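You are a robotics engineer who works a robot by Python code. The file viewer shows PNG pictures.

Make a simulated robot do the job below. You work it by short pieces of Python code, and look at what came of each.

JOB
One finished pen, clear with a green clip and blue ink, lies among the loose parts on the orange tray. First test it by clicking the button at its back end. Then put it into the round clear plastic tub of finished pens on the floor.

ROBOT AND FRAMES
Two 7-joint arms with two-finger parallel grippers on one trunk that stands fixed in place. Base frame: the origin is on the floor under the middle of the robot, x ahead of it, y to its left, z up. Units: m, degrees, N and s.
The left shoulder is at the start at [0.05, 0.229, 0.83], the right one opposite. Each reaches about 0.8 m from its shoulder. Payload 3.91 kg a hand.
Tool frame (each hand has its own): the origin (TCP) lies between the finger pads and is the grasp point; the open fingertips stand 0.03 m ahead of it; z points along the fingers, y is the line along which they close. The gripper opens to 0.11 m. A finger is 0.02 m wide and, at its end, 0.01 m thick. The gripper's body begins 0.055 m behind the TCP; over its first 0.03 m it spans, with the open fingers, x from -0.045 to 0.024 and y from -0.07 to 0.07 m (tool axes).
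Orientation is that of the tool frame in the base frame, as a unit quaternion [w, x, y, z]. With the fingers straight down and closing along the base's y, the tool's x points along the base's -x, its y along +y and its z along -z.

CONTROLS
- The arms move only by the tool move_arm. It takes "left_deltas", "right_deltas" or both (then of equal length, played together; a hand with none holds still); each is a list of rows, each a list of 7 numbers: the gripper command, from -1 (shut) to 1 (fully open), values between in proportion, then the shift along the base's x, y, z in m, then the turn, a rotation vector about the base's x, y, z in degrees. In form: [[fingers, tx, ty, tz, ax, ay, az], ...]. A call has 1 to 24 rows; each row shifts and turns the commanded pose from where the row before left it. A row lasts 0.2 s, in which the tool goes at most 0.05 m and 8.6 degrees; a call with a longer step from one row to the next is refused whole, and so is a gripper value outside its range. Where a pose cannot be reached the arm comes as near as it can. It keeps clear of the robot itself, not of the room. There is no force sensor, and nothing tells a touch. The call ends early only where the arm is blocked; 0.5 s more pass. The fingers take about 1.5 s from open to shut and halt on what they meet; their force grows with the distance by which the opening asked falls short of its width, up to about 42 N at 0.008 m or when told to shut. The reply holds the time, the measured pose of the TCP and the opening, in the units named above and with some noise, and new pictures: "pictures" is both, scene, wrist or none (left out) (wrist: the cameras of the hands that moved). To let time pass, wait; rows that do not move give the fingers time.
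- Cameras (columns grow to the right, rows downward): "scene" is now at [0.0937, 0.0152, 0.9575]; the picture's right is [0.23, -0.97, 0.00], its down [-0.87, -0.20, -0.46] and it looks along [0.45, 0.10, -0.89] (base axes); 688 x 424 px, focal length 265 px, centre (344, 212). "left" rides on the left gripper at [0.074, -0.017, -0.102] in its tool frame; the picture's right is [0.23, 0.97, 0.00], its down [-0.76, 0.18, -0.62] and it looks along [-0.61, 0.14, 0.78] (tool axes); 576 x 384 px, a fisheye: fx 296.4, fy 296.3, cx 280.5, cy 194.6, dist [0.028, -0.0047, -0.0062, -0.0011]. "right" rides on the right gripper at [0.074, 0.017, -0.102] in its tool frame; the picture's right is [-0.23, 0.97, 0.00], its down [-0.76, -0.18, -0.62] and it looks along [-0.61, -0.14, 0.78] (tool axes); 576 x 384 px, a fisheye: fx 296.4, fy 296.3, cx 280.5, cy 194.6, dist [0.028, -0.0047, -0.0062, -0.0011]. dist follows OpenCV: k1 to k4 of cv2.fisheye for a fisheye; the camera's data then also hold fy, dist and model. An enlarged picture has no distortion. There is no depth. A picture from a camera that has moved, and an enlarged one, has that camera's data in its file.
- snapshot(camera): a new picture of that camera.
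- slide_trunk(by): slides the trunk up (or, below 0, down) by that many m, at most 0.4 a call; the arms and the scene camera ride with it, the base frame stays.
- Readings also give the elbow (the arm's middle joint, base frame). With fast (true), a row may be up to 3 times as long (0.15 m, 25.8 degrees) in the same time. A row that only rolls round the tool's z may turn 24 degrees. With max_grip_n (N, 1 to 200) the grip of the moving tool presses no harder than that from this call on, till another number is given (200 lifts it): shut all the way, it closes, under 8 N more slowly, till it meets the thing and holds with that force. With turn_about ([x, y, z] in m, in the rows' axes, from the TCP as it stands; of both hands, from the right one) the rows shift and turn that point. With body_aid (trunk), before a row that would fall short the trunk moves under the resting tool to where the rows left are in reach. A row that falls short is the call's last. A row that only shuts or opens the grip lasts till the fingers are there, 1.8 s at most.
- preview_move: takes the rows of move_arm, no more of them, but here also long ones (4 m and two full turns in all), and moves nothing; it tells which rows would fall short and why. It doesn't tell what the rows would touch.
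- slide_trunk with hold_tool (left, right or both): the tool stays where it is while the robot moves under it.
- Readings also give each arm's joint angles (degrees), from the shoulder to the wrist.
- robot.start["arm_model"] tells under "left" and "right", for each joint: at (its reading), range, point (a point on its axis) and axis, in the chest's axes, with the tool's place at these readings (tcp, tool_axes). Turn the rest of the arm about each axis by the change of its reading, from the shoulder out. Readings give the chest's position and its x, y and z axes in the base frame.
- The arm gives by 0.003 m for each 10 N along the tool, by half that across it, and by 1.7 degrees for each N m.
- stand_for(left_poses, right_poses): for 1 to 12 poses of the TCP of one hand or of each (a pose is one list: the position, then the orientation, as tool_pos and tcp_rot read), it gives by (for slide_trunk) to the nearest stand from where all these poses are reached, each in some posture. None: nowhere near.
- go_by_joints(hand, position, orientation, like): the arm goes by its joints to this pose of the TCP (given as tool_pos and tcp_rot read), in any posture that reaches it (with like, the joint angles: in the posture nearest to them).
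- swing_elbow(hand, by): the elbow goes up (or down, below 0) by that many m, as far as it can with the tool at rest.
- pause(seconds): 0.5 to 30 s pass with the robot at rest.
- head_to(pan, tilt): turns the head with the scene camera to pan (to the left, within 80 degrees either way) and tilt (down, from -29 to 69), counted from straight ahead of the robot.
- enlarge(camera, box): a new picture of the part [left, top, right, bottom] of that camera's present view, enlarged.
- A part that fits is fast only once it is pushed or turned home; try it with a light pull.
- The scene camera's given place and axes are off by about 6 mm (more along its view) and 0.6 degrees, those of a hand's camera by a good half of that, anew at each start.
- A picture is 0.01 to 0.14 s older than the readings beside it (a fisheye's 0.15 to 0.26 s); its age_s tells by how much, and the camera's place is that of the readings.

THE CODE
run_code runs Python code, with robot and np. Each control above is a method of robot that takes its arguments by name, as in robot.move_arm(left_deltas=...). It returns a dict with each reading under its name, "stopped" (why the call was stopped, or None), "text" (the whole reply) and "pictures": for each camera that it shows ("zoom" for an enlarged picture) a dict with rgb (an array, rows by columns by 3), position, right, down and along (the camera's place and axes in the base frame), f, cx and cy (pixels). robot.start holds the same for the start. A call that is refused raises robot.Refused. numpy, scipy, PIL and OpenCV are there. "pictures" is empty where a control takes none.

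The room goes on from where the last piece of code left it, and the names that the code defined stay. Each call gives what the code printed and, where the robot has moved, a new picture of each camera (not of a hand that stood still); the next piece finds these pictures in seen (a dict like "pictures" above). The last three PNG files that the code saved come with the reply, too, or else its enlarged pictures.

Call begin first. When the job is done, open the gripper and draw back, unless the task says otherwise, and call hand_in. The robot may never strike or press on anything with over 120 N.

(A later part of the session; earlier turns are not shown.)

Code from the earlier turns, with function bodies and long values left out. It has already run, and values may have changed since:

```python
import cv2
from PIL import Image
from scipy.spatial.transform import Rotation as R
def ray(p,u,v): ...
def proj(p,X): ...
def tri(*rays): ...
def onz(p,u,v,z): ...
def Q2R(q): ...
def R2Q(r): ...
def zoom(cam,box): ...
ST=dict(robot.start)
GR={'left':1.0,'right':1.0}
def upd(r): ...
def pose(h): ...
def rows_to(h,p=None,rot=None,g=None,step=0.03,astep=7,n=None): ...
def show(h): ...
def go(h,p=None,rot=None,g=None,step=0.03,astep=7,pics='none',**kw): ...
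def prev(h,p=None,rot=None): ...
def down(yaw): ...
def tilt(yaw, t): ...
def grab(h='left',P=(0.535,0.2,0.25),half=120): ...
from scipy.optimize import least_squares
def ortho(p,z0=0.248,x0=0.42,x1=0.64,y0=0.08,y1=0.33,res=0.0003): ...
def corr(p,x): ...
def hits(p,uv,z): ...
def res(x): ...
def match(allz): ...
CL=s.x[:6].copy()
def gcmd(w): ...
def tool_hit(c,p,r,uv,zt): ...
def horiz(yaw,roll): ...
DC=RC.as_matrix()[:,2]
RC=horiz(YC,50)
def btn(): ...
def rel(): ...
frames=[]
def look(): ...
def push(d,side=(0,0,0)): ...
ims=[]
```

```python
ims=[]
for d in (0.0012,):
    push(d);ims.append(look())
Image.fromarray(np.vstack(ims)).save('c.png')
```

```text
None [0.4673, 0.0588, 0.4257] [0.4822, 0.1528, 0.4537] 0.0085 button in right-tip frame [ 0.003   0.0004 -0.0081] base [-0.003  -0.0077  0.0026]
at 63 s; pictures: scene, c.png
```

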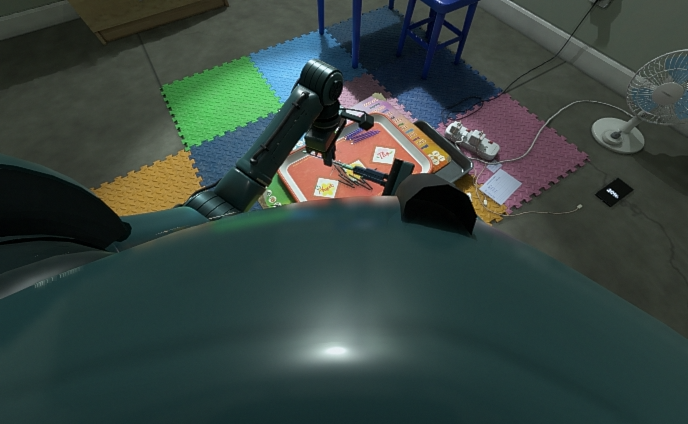

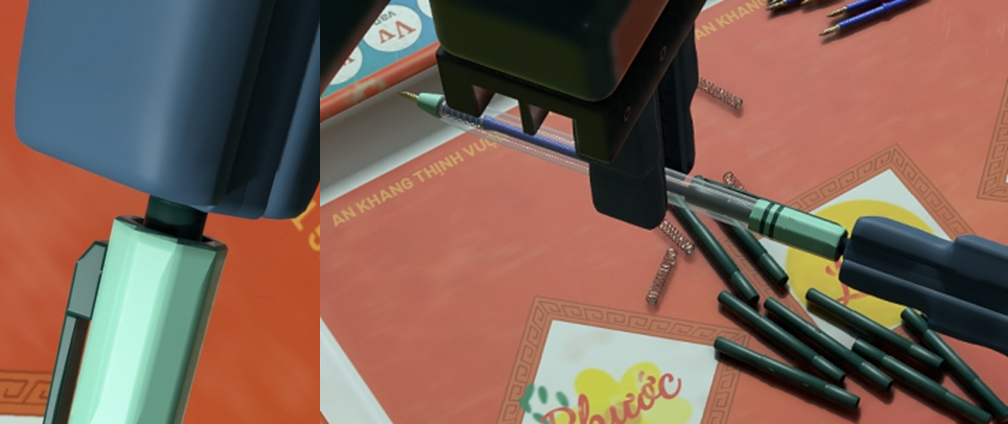

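```python
ims=[]
for d in (-0.005,-0.015):
    push(d);ims.append(look())
Image.fromarray(np.vstack(ims)).save('c.png')
```

```text
None [0.464, 0.0547, 0.4265] [0.4823, 0.1523, 0.4538] 0.0085 button in right-tip frame [ 0.0008  0.0022 -0.004 ] base [ 0.0005 -0.0042  0.002 ]
None [0.4631, 0.0395, 0.4256] [0.4808, 0.1515, 0.4533] 0.0085 button in right-tip frame [0.0031 0.0002 0.01  ] base [-0.0001  0.0102  0.0025]
at 66 s; pictures: scene, right, c.png
```

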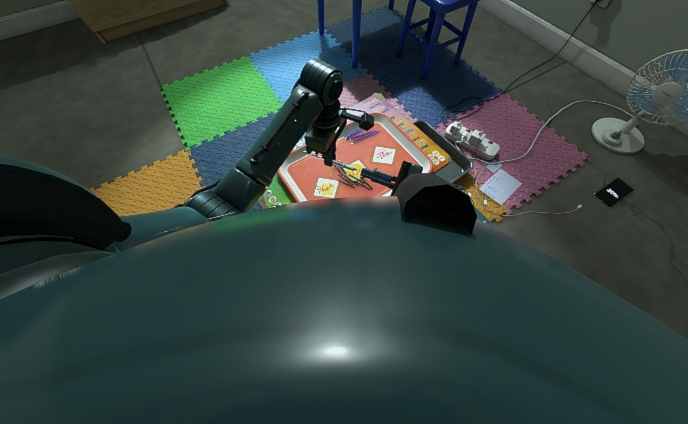

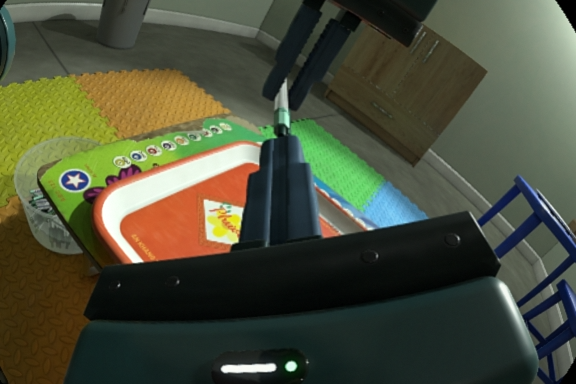

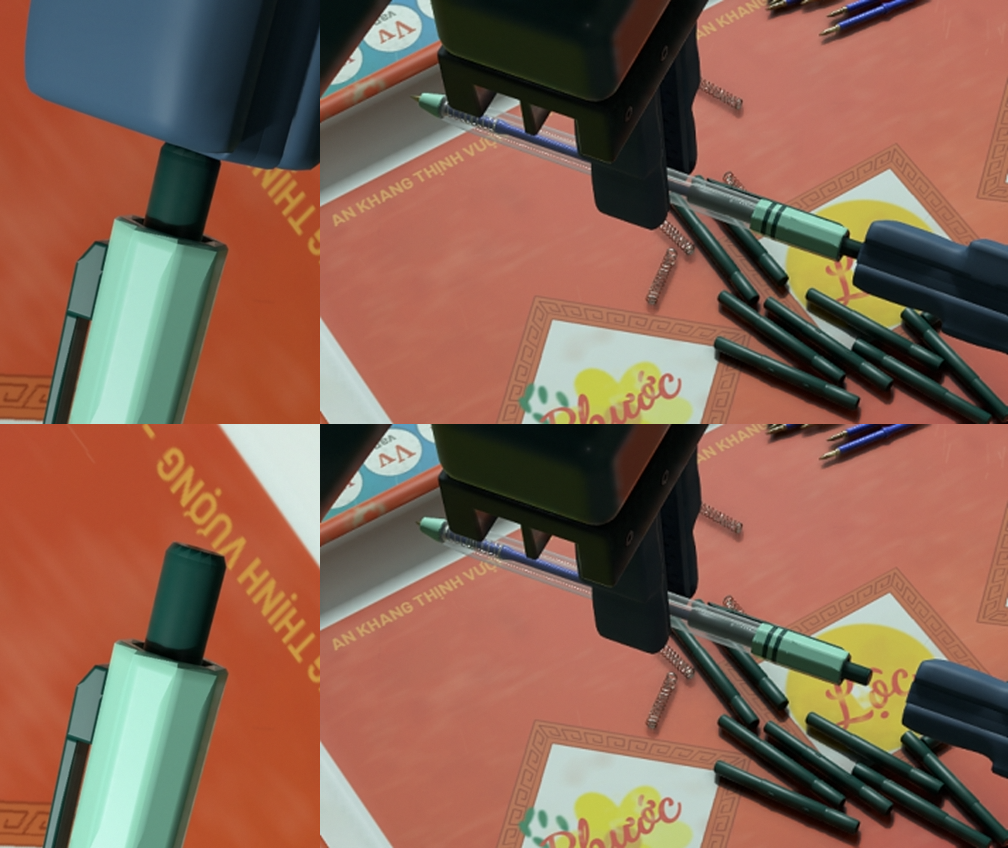

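```python
zt=zoom('scene',[294,144,314,160])
p,_=pose('right')
go('right',p-DC*0.12+np.array([0,0,0.04]),RC,step=0.02)
go('left',[0.40,0.27,0.44],down(40),step=0.025,astep=6)
go('left',[0.30,0.30,0.42],down(0),step=0.025,astep=6)
upd(robot.pause(seconds=0.6))
t1=robot.snapshot(camera='left')['pictures']['left']
```

```text
right [ 0.4425 -0.0782  0.4675] x [-0.634   0.1153  0.7647] z [ 0.1759  0.9844 -0.0026] open 0.0 J [18.0, 31.0, -41.0, 75.6, -41.6, 55.7, -150.5] el [0.1484, -0.3759, 0.5697]
left [0.3999 0.2701 0.4411] x [-0.7621 -0.6474 -0.0019] z [ 0.0019  0.0007 -1.    ] open 0.0085 J [13.8, 33.0, -21.2, 105.3, 36.6, -104.1, 67.0] el [0.1297, 0.3925, 0.5712]
left [0.2989 0.2985 0.4202] x [-1.     0.004  0.   ] z [ 0.  0. -1.] open 0.0085 J [-4.5, 52.1, -22.8, 120.6, 44.2, -89.3, 37.0] el [0.0514, 0.4652, 0.6272]
at 72 s; pictures: scene, right, left, 193_zoom.png
```

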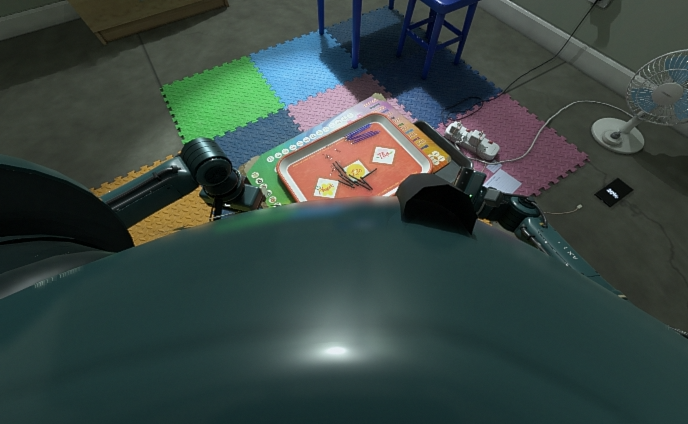

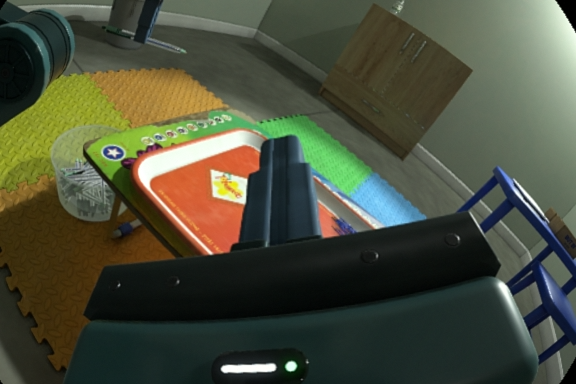

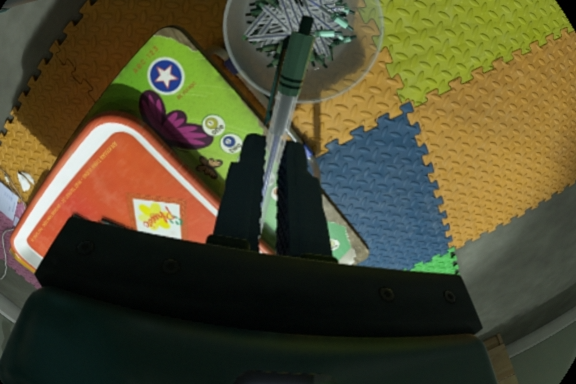

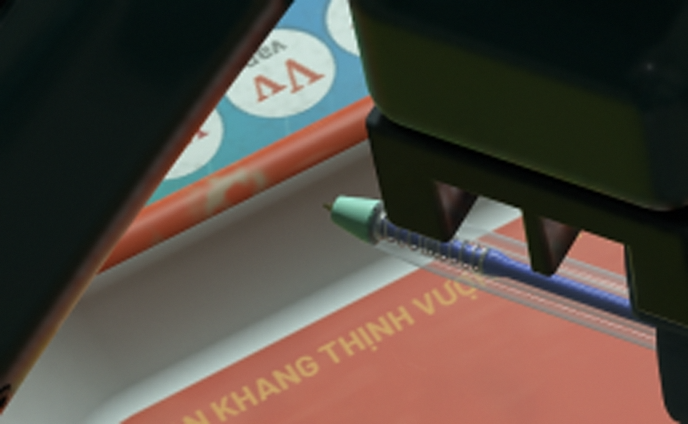

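```python
tv=[]
def tgrab():
    upd(robot.pause(seconds=0.6))
    f=robot.snapshot(camera='left')['pictures']['left']
    c=proj(f,[0.24,0.32,0.09]);half=130
    c=np.clip(c,[half,half],[576-half,384-half])
    z=zoom('left',[int(c[0]-half),int(c[1]-half),int(c[0]+half),int(c[1]+half)])
    tv.append((corr(f,CL),corr(z,CL)))
for p,rot in [([0.24,0.40,0.40],down(0)*R.from_euler('y',15,degrees=True)),([0.22,0.27,0.40],down(0)*R.from_euler('y',15,degrees=True))]:
    prev('left',p,rot)
    go('left',p,rot,step=0.025,astep=6);tgrab()
Image.fromarray(np.hstack([t[1]['rgb'] for t in tv])).save('t.png')
```

```text
every row is in reach
left [0.2422 0.4002 0.3997] x [-0.9646  0.002   0.2637] z [-0.2637  0.0003 -0.9646] open 0.0085 J [-15.9, 64.9, -14.5, 110.0, 61.2, -85.5, 24.2] el [0.0319, 0.5081, 0.6893]
every row is in reach
left [0.2188 0.2721 0.4017] x [-0.9667 -0.004   0.2558] z [-0.2558 -0.0005 -0.9667] open 0.0085 J [-8.3, 50.8, -27.9, 122.8, 47.7, -97.0, 42.5] el [0.0389, 0.4655, 0.6228]
at 76 s; pictures: scene, left, t.png
```

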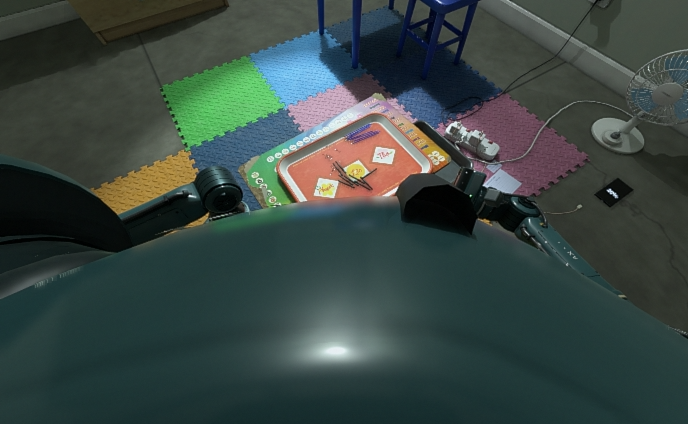

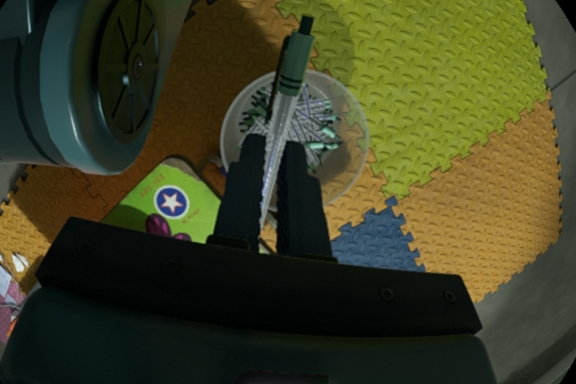

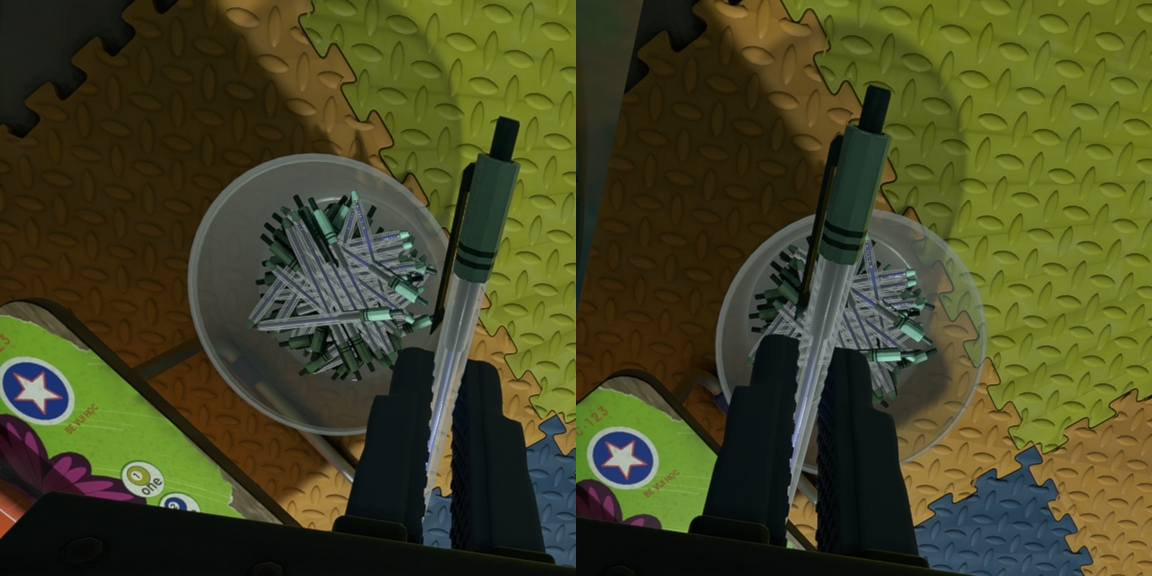

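```python
z0=corr(dict(position=np.array([0.2017,0.3277,0.6292]),right=np.array([-0.226,0.9742,0.0011]),down=np.array([0.7621,0.1761,0.6231]),along=np.array([0.6067,0.1417,-0.7822]),f=705.3,cx=289.4,cy=621.6),CL)
A,Bz=tv[0][1],tv[1][1]
rim=[(A,[(189,280),(310,153),(220,200),(250,169),(380,170),(420,203),(205,345),(250,403),(330,435)]),
     (Bz,[(716-576,350),(987-576,340),(760-576,250),(900-576,214),(950-576,255),(960-576,418),(910-576,459)]),
     (z0,[(82,140),(427,160),(255,355),(120,272),(380,293),(100,55),(405,55)])]
def rr(x):
    return np.array([np.linalg.norm(onz(c,*uv,x[2])[:2]-x[:2])-x[3] for c,l in rim for uv in l])
s2=least_squares(rr,[0.24,0.32,0.13,0.1]);print('rim',s2.x,np.abs(s2.fun).max())
print('green cap A',tri(ray(A,378,315),ray(Bz,888-576,356),ray(z0,310,191)))
print('green cap B',tri(ray(A,408,291),ray(Bz,912-576,328),ray(z0,345,158)))
print('cap C',tri(ray(A,322,222),ray(z0,239,46)))
print('tip',tri(ray(A,250,326),ray(z0,137,204)))
print('star',tri(ray(A,38,391),ray(Bz,622-576,458)))
print('mat',tri(ray(A,553,424),ray(Bz,1029-576,456),ray(z0,509,358)))
for uv in [(10,303),(48,299),(70,310),(130,370),(220,455),(300,525)]: print(onz(A,*uv,0.245))
for uv in [(0,185),(170,395),(330,570)]: print(onz(z0,*uv,0.245))
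```

```text
rim [0.2591 0.3257 0.1279 0.1028] 0.0030435147068119395
green cap A (array([0.2602, 0.3603, 0.0954]), [0.0013, 0.0005, 0.0013])
green cap B (array([0.2391, 0.381 , 0.0649]), [0.0012, 0.0011, 0.0002])
cap C (array([0.199 , 0.3021, 0.0702]), [0.0016, 0.0016])
tip (array([0.2971, 0.2485, 0.0678]), [0.001, 0.001])
star (array([0.3173, 0.191 , 0.2424]), [0.0001, 0.0001])
mat (array([0.3527, 0.5631, 0.0119]), [0.0012, 0.0011, 0.0017])
[0.2701 0.1845 0.245 ]
[0.2642 0.2029 0.245 ]
[0.2677 0.2131 0.245 ]
[0.2946 0.2412 0.245 ]
[0.3377 0.2897 0.245 ]
[0.3785 0.3401 0.245 ]
[0.2719 0.2118 0.245 ]
[0.3536 0.3006 0.245 ]
[0.4471 0.4166 0.245 ]
at 76 s; pictures: none, as the robot has not moved
```

```python
YT=-41
PT=np.array([0.254,0.327])
prev('left',[*PT,0.34],down(YT))
go('left',[*PT,0.36],down(YT),step=0.02,astep=6)
prev('left',[*PT,0.125],down(YT))
tgrab()
go('left',[*PT,0.27],down(YT),step=0.015)
tgrab()
zr2=zoom('right',[30,60,190,240])
```

```text
every row is in reach
left [0.254  0.3259 0.358 ] x [-0.7534  0.6575 -0.0044] z [ 0.003  -0.0033 -1.    ] open 0.0085 J [-10.5, 62.2, -32.9, 115.9, 42.7, -68.5, 0.0] el [0.0385, 0.4965, 0.6703]
every row is in reach
left [0.2534 0.326  0.2697] x [-0.7522  0.6589  0.0044] z [-0.003   0.0033 -1.    ] open 0.0085 J [-7.6, 50.9, -38.5, 98.3, 36.2, -61.1, -6.1] el [0.0383, 0.4628, 0.6208]
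at 81 s; pictures: scene, left, 216_zoom.png, 220_zoom.png, 221_zoom.png
```

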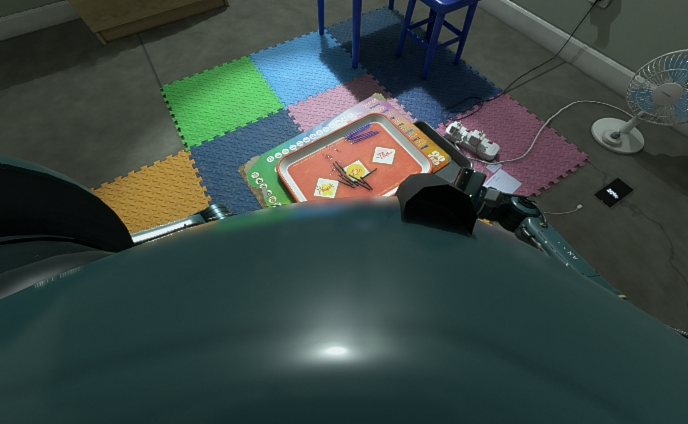

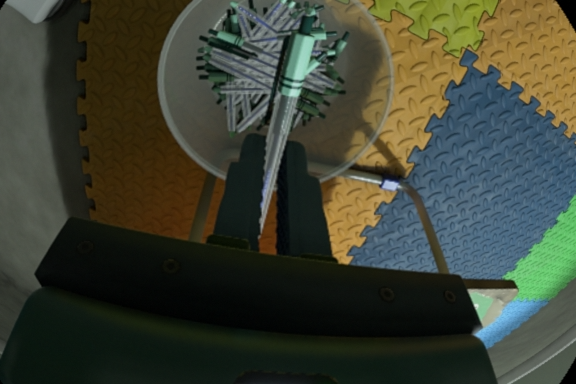

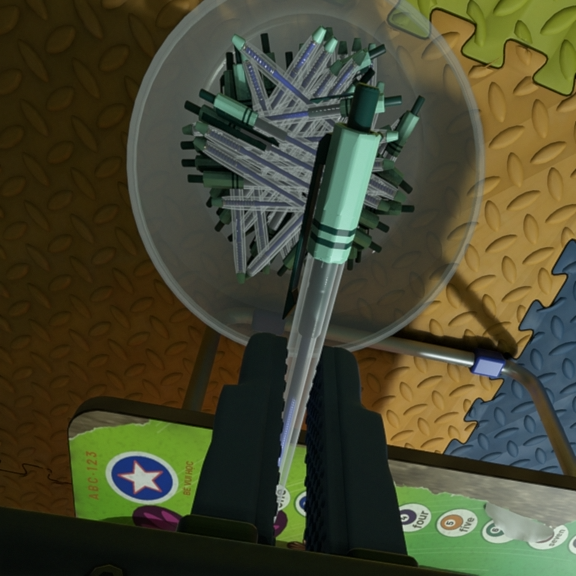

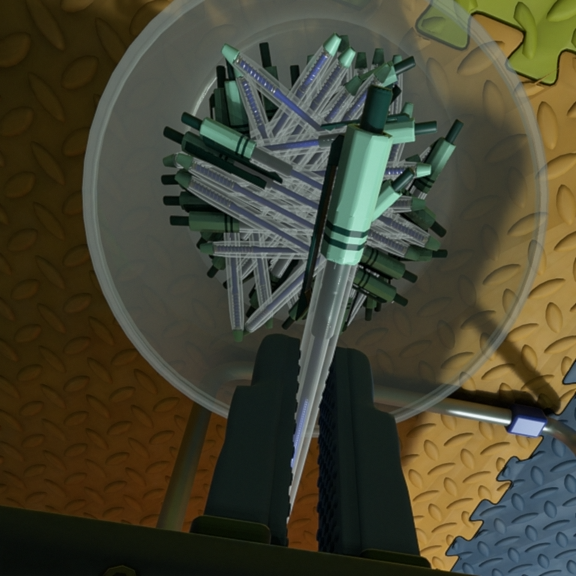

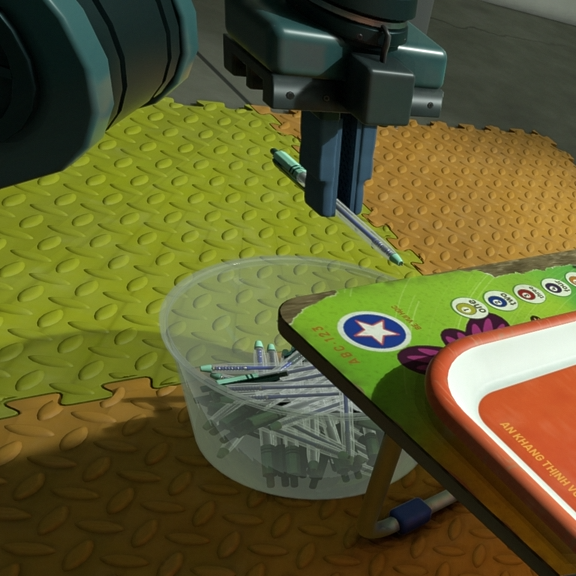

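```python
go('left',[*PT,0.21],down(YT),step=0.012)
go('left',[*PT,0.165],down(YT),step=0.01)
upd(robot.pause(seconds=0.6))
zl3=corr(zoom('left',[130,0,430,260]),CL)
zr3=zoom('right',[40,100,150,230])
C2,C3=tv[2][1],tv[3][1]
print('P1 button',tri(ray(A,406,311),ray(Bz,933-576,352),ray(z0,343,189),ray(C3,413,171)))
print('P3 tip',tri(ray(A,354,191),ray(z0,283,3),ray(C2,235,38),ray(C3,225,47)))
print('P1 tip',tri(ray(A,250,326),ray(z0,137,204),ray(C2,240,280),ray(C3,238,338)))
print('C btn',tri(ray(z0,226,14),ray(C2,201,93),ray(C3,183,117)))
```

```text
left [0.256  0.3287 0.2116] x [-0.7592  0.6508  0.    ] z [ 0.  0. -1.] open 0.0085 J [-4.7, 43.6, -41.0, 84.1, 34.8, -54.4, -10.8] el [0.0478, 0.4311, 0.5922]
left [0.2533 0.3286 0.1646] x [-0.7551  0.6556 -0.0014] z [-0.0014 -0.0037 -1.    ] open 0.0085 J [-1.5, 37.2, -43.0, 70.0, 35.6, -47.2, -16.8] el [0.0554, 0.4091, 0.5687]
P1 button (array([0.2459, 0.3804, 0.1349]), [0.0031, 0.005, 0.0043, 0.0029])
P3 tip (array([0.1714, 0.3236, 0.0635]), [0.0008, 0.0005, 0.0014, 0.0004])
P1 tip (array([0.2955, 0.2484, 0.0722]), [0.0023, 0.0004, 0.0026, 0.0])
C btn (array([0.1842, 0.2917, 0.0758]), [0.0006, 0.0012, 0.0007])
at 84 s; pictures: scene, left, 226_zoom.png, 227_zoom.png
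```

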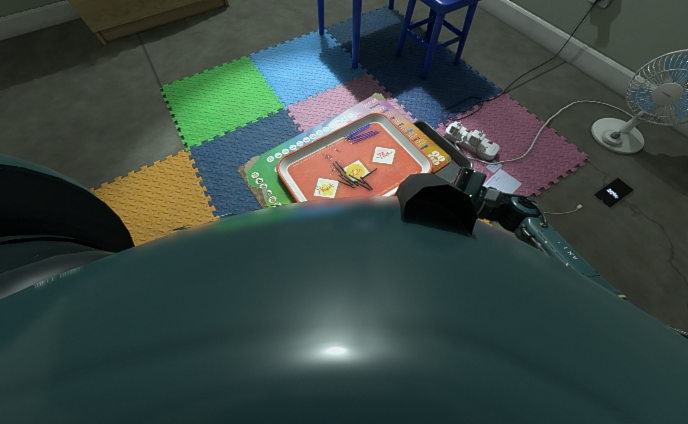

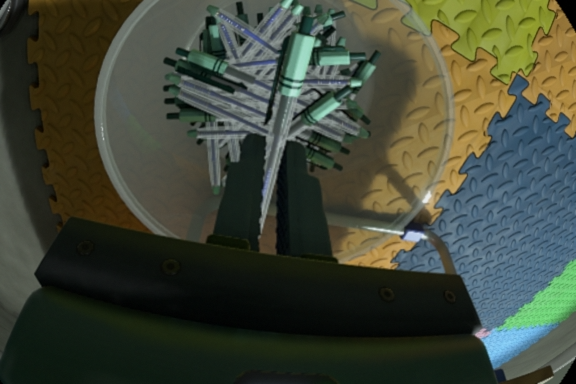

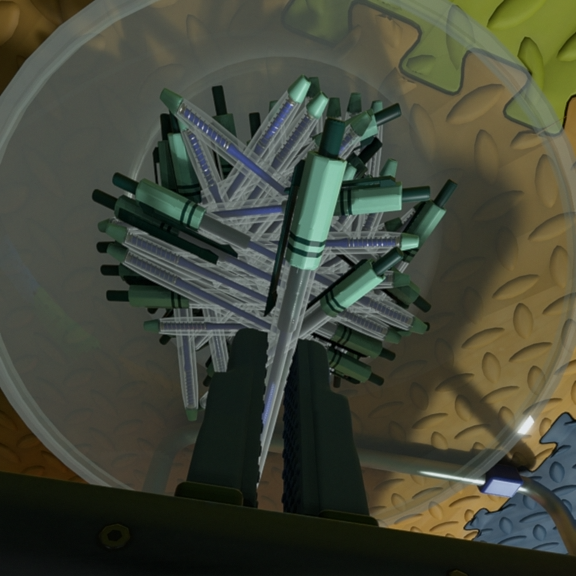

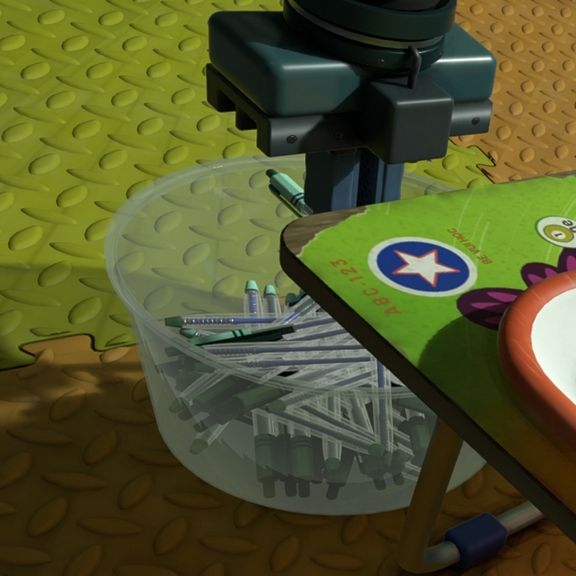

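```python
print('P1 btn',tri(ray(zl3,398,256),ray(C3,413,171)),tri(ray(zl3,398,256),ray(z0,338,189)))
print('P1 cap',tri(ray(zl3,354,286),ray(A,378,315),ray(z0,310,191),ray(Bz,888-576,356)))
print('P1 cap',tri(ray(zl3,354,286),ray(Bz,888-576,356)))
print('B cap',tri(ray(zl3,372,198),ray(A,408,291),ray(z0,345,158)))
print('C cap',tri(ray(zl3,165,200),ray(A,322,222),ray(z0,239,46)))
im=zl3['rgb'].copy()
for a in np.linspace(0,2*np.pi,90):
    u=proj(zl3,[s2.x[0]+s2.x[3]*np.cos(a),s2.x[1]+s2.x[3]*np.sin(a),s2.x[2]]);cv2.circle(im,(int(u[0]),int(u[1])),2,(255,0,0),-1)
p,r=pose('left')
for x in np.linspace(-0.075,0.07,15):
    X=p+r.apply([x,0,0]);X[2]=0.08
    u=proj(zl3,X);cv2.circle(im,(int(u[0]),int(u[1])),2,(255,255,0),-1)
Image.fromarray(im).save('t.png')
```

```text
P1 btn (array([0.2543, 0.379 , 0.0942]), [0.001, 0.001]) (array([0.2542, 0.3784, 0.0946]), [0.0004, 0.0004])
P1 cap (array([0.2603, 0.36  , 0.0913]), [0.0023, 0.0018, 0.0015, 0.0008])
P1 cap (array([0.2592, 0.3594, 0.093 ]), [0.0015, 0.0015])
B cap (array([0.2399, 0.3802, 0.0611]), [0.0018, 0.0009, 0.0015])
C cap (array([0.1991, 0.3014, 0.063 ]), [0.0003, 0.0017, 0.0016])
at 84 s; pictures: t.png
```

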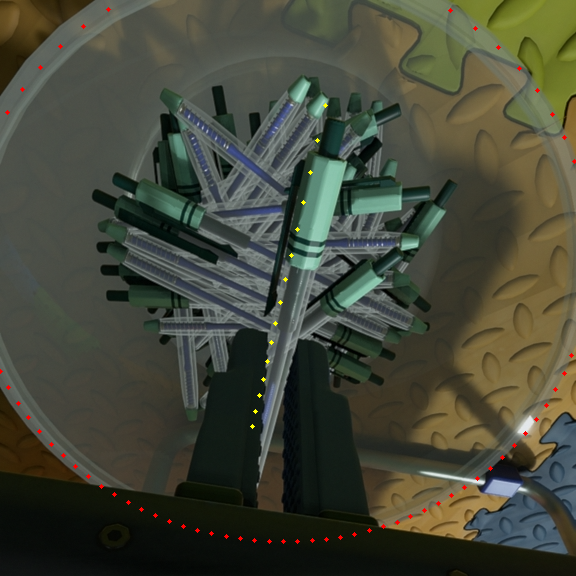

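```python
go('left',[0.250,0.323,0.14],down(YT),step=0.007)
upd(robot.pause(seconds=0.5))
go('left',[0.250,0.323,0.126],down(YT),step=0.005)
upd(robot.pause(seconds=0.8));show('left')
zl4=corr(zoom('left',[130,0,430,260]),CL)
zr4=zoom('right',[40,100,150,230])
```

```text
left [0.2493 0.3219 0.1405] x [-0.7551  0.6556  0.0044] z [-0.003   0.0033 -1.    ] open 0.0085 J [0.0, 33.1, -44.0, 62.8, 34.3, -44.1, -18.1] el [0.0665, 0.3871, 0.5624]
left [0.25   0.3236 0.1257] x [-0.7563  0.6542 -0.0031] z [ 0.0044  0.0005 -1.    ] open 0.0085 J [1.5, 30.8, -44.4, 56.7, 35.8, -40.8, -21.1] el [0.0726, 0.3765, 0.5554]
left [0.2504 0.3241 0.1253] x [-0.7563  0.6542 -0.0031] z [ 0.0044  0.0005 -1.    ] open 0.0085 J [1.5, 30.8, -44.4, 56.7, 35.7, -40.8, -21.1] el [0.0737, 0.3731, 0.5502]
at 88 s; pictures: scene, left, 233_zoom.png, 234_zoom.png
```

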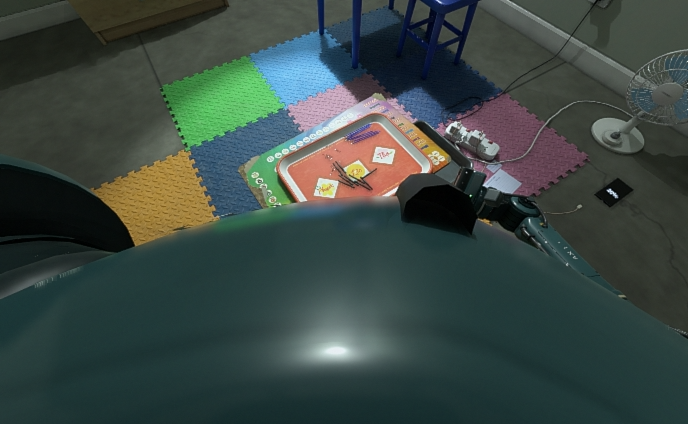

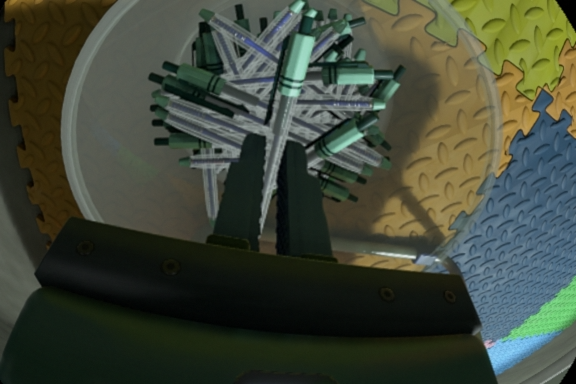

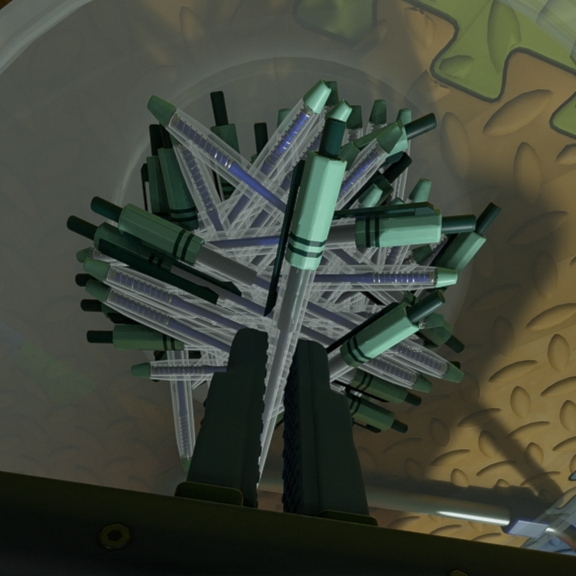

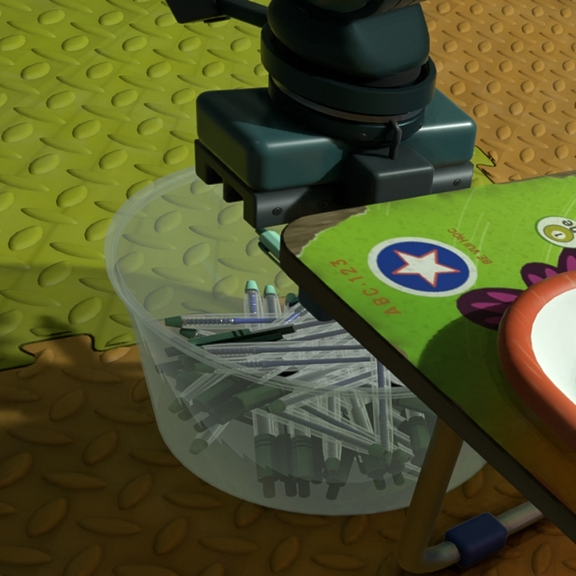

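```python
r=upd(robot.move_arm(left_deltas=[[-1,0,0,-0.0015,0,0,0]]*2,pictures='none'))
upd(robot.pause(seconds=0.5));show('left')
GR['left']=gcmd(0.022)
r=upd(robot.move_arm(left_deltas=[[gcmd(0.013),0,0,0,0,0,0],[gcmd(0.022),0,0,0,0,0,0]],pictures='none'))
upd(robot.pause(seconds=1.5));show('left')
zl5=corr(zoom('left',[130,0,430,260]),CL)
zr5=zoom('right',[40,100,150,230])
```

```text
left [0.2502 0.3245 0.1223] x [-0.7563  0.6542 -0.0031] z [ 0.0044  0.0005 -1.    ] open 0.0085 J [1.9, 30.3, -44.5, 55.7, 35.9, -40.4, -21.6] el [0.0755, 0.3728, 0.5537]
left [0.2501 0.3245 0.1223] x [-0.7563  0.6542 -0.0031] z [ 0.0044  0.0005 -1.    ] open 0.0216 J [1.9, 30.3, -44.5, 55.6, 35.9, -40.4, -21.6] el [0.0755, 0.3728, 0.5537]
at 91 s; pictures: scene, left, 240_zoom.png, 241_zoom.png
```

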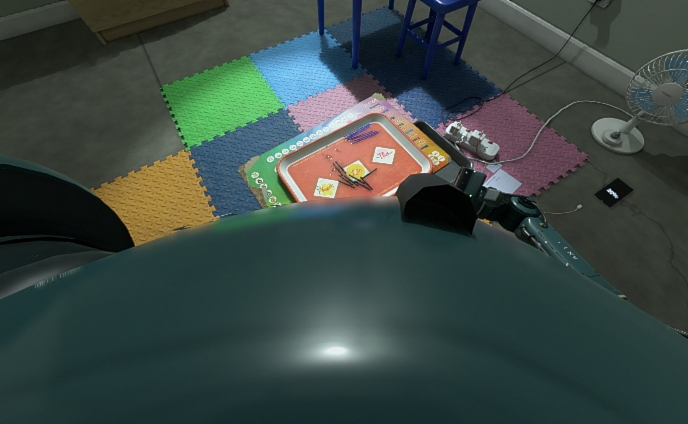

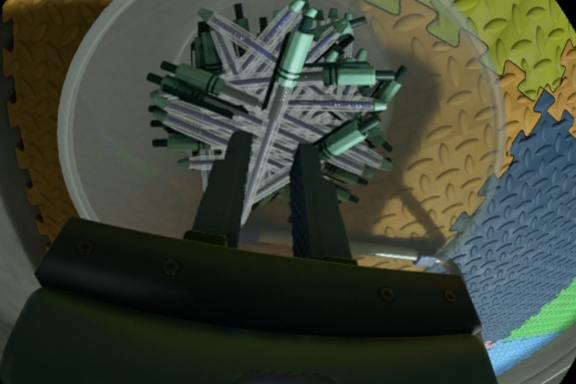

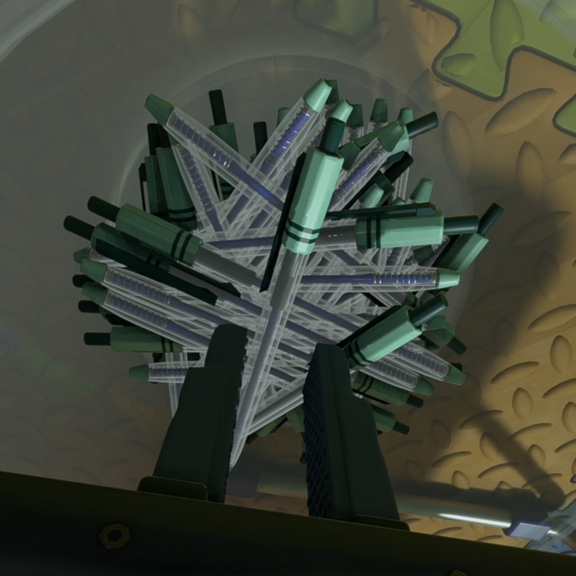

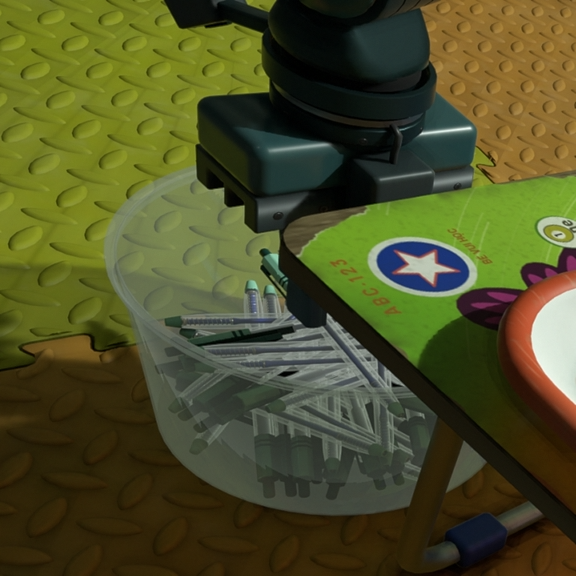

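```python
go('left',[0.250,0.3245,0.17],down(YT),step=0.008)
go('left',[0.247,0.327,0.36],down(YT),step=0.02)
go('left',[0.245,0.34,0.42],down(YT),g=1.0,step=0.02)
go('right',None,None,g=1.0)
upd(robot.pause(seconds=3));show('left');show('right')
f=robot.snapshot(camera='left')['pictures']['left'];c=proj(f,[0.259,0.326,0.08]);print(c)
zl6=corr(zoom('left',[int(c[0]-80),0,int(c[0]+80),160]),CL)
zr6=zoom('right',[40,100,150,230])
zs6=zoom('scene',[240,100,480,240])
```

```text
left [0.251  0.325  0.1721] x [-0.7563  0.6542 -0.0031] z [ 0.0044  0.0005 -1.    ] open 0.0216 J [-2.7, 37.8, -42.6, 73.1, 33.8, -48.6, -14.7] el [0.0525, 0.4058, 0.5733]
left [0.2472 0.3257 0.3579] x [-0.7534  0.6575  0.0049] z [-0.0063  0.0002 -1.    ] open 0.0216 J [-11.7, 62.6, -32.7, 116.8, 42.2, -68.5, 0.8] el [0.0359, 0.5003, 0.6739]
left [0.2444 0.3401 0.4189] x [-0.7522  0.6589  0.0019] z [-0.0019  0.0007 -1.    ] open 0.11 J [-15.2, 75.1, -26.7, 126.3, 50.7, -67.7, 4.8] el [0.0426, 0.5253, 0.7352]
right [ 0.4423 -0.0777  0.4677] x [-0.6348  0.1155  0.764 ] z [ 0.1784  0.984  -0.0005] open 0.1102 J [17.9, 30.8, -40.9, 75.3, -41.6, 55.9, -150.7] el [0.1497, -0.3769, 0.5706]
left [0.2446 0.34   0.4187] x [-0.7522  0.6589  0.003 ] z [-0.0044 -0.0005 -1.    ] open 0.1101 J [-15.1, 75.0, -26.8, 126.3, 50.7, -67.9, 4.8] el [0.0426, 0.5253, 0.7352]
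right [ 0.4423 -0.0777  0.4677] x [-0.6348  0.1155  0.764 ] z [ 0.1784  0.984  -0.0005] open 0.1102 J [17.9, 30.8, -40.9, 75.3, -41.6, 55.9, -150.7] el [0.1426, -0.3792, 0.5691]
[276.9045  58.889 ]
at 101 s; pictures: scene, right, left, 249_zoom.png, 250_zoom.png, 251_zoom.png
```

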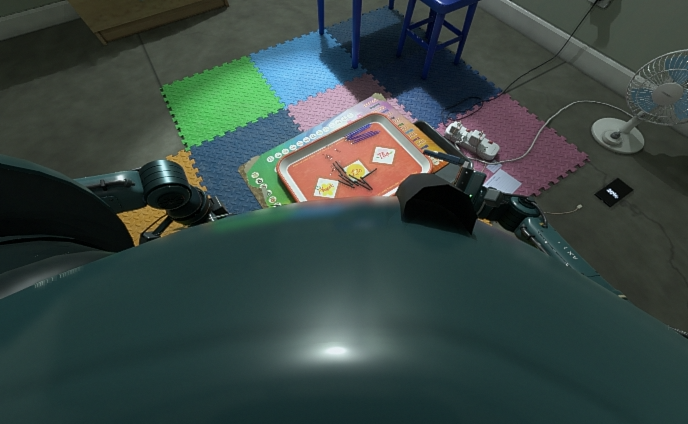

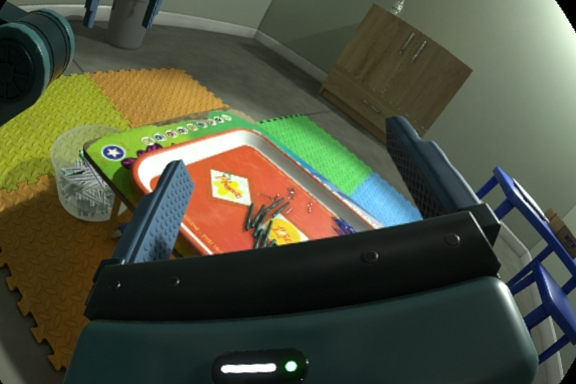

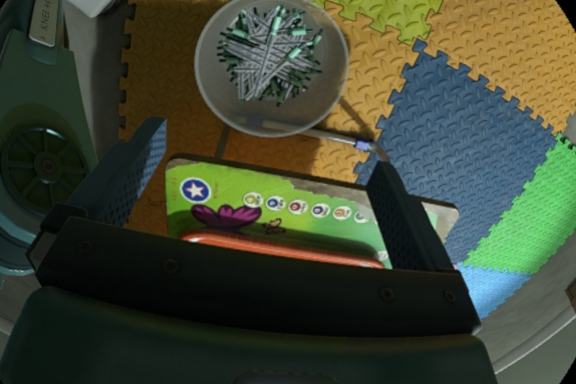

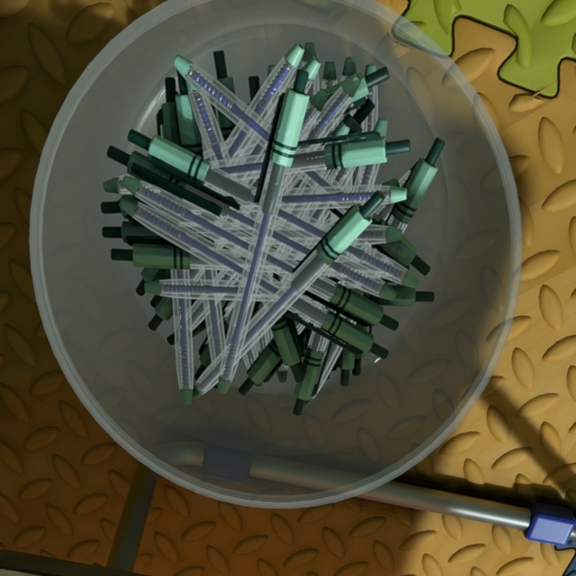

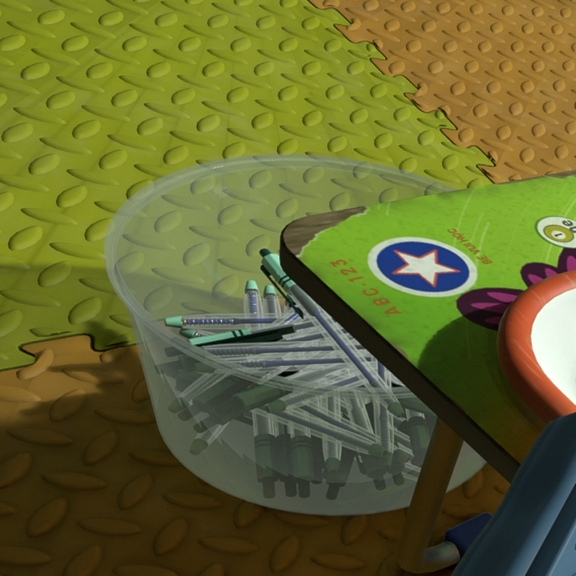

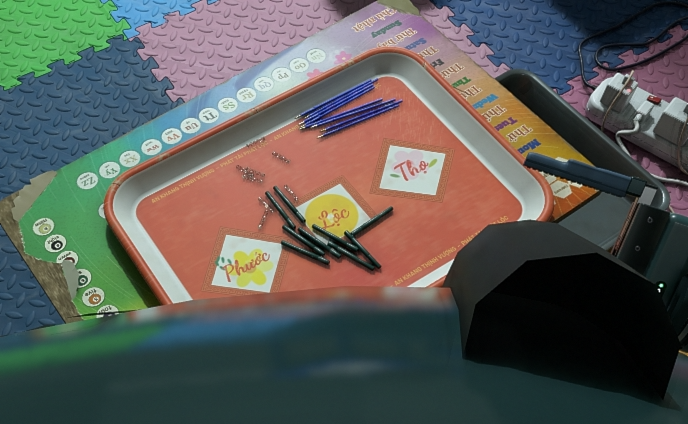

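Request:
hand_in()

```text
Handed in.
```

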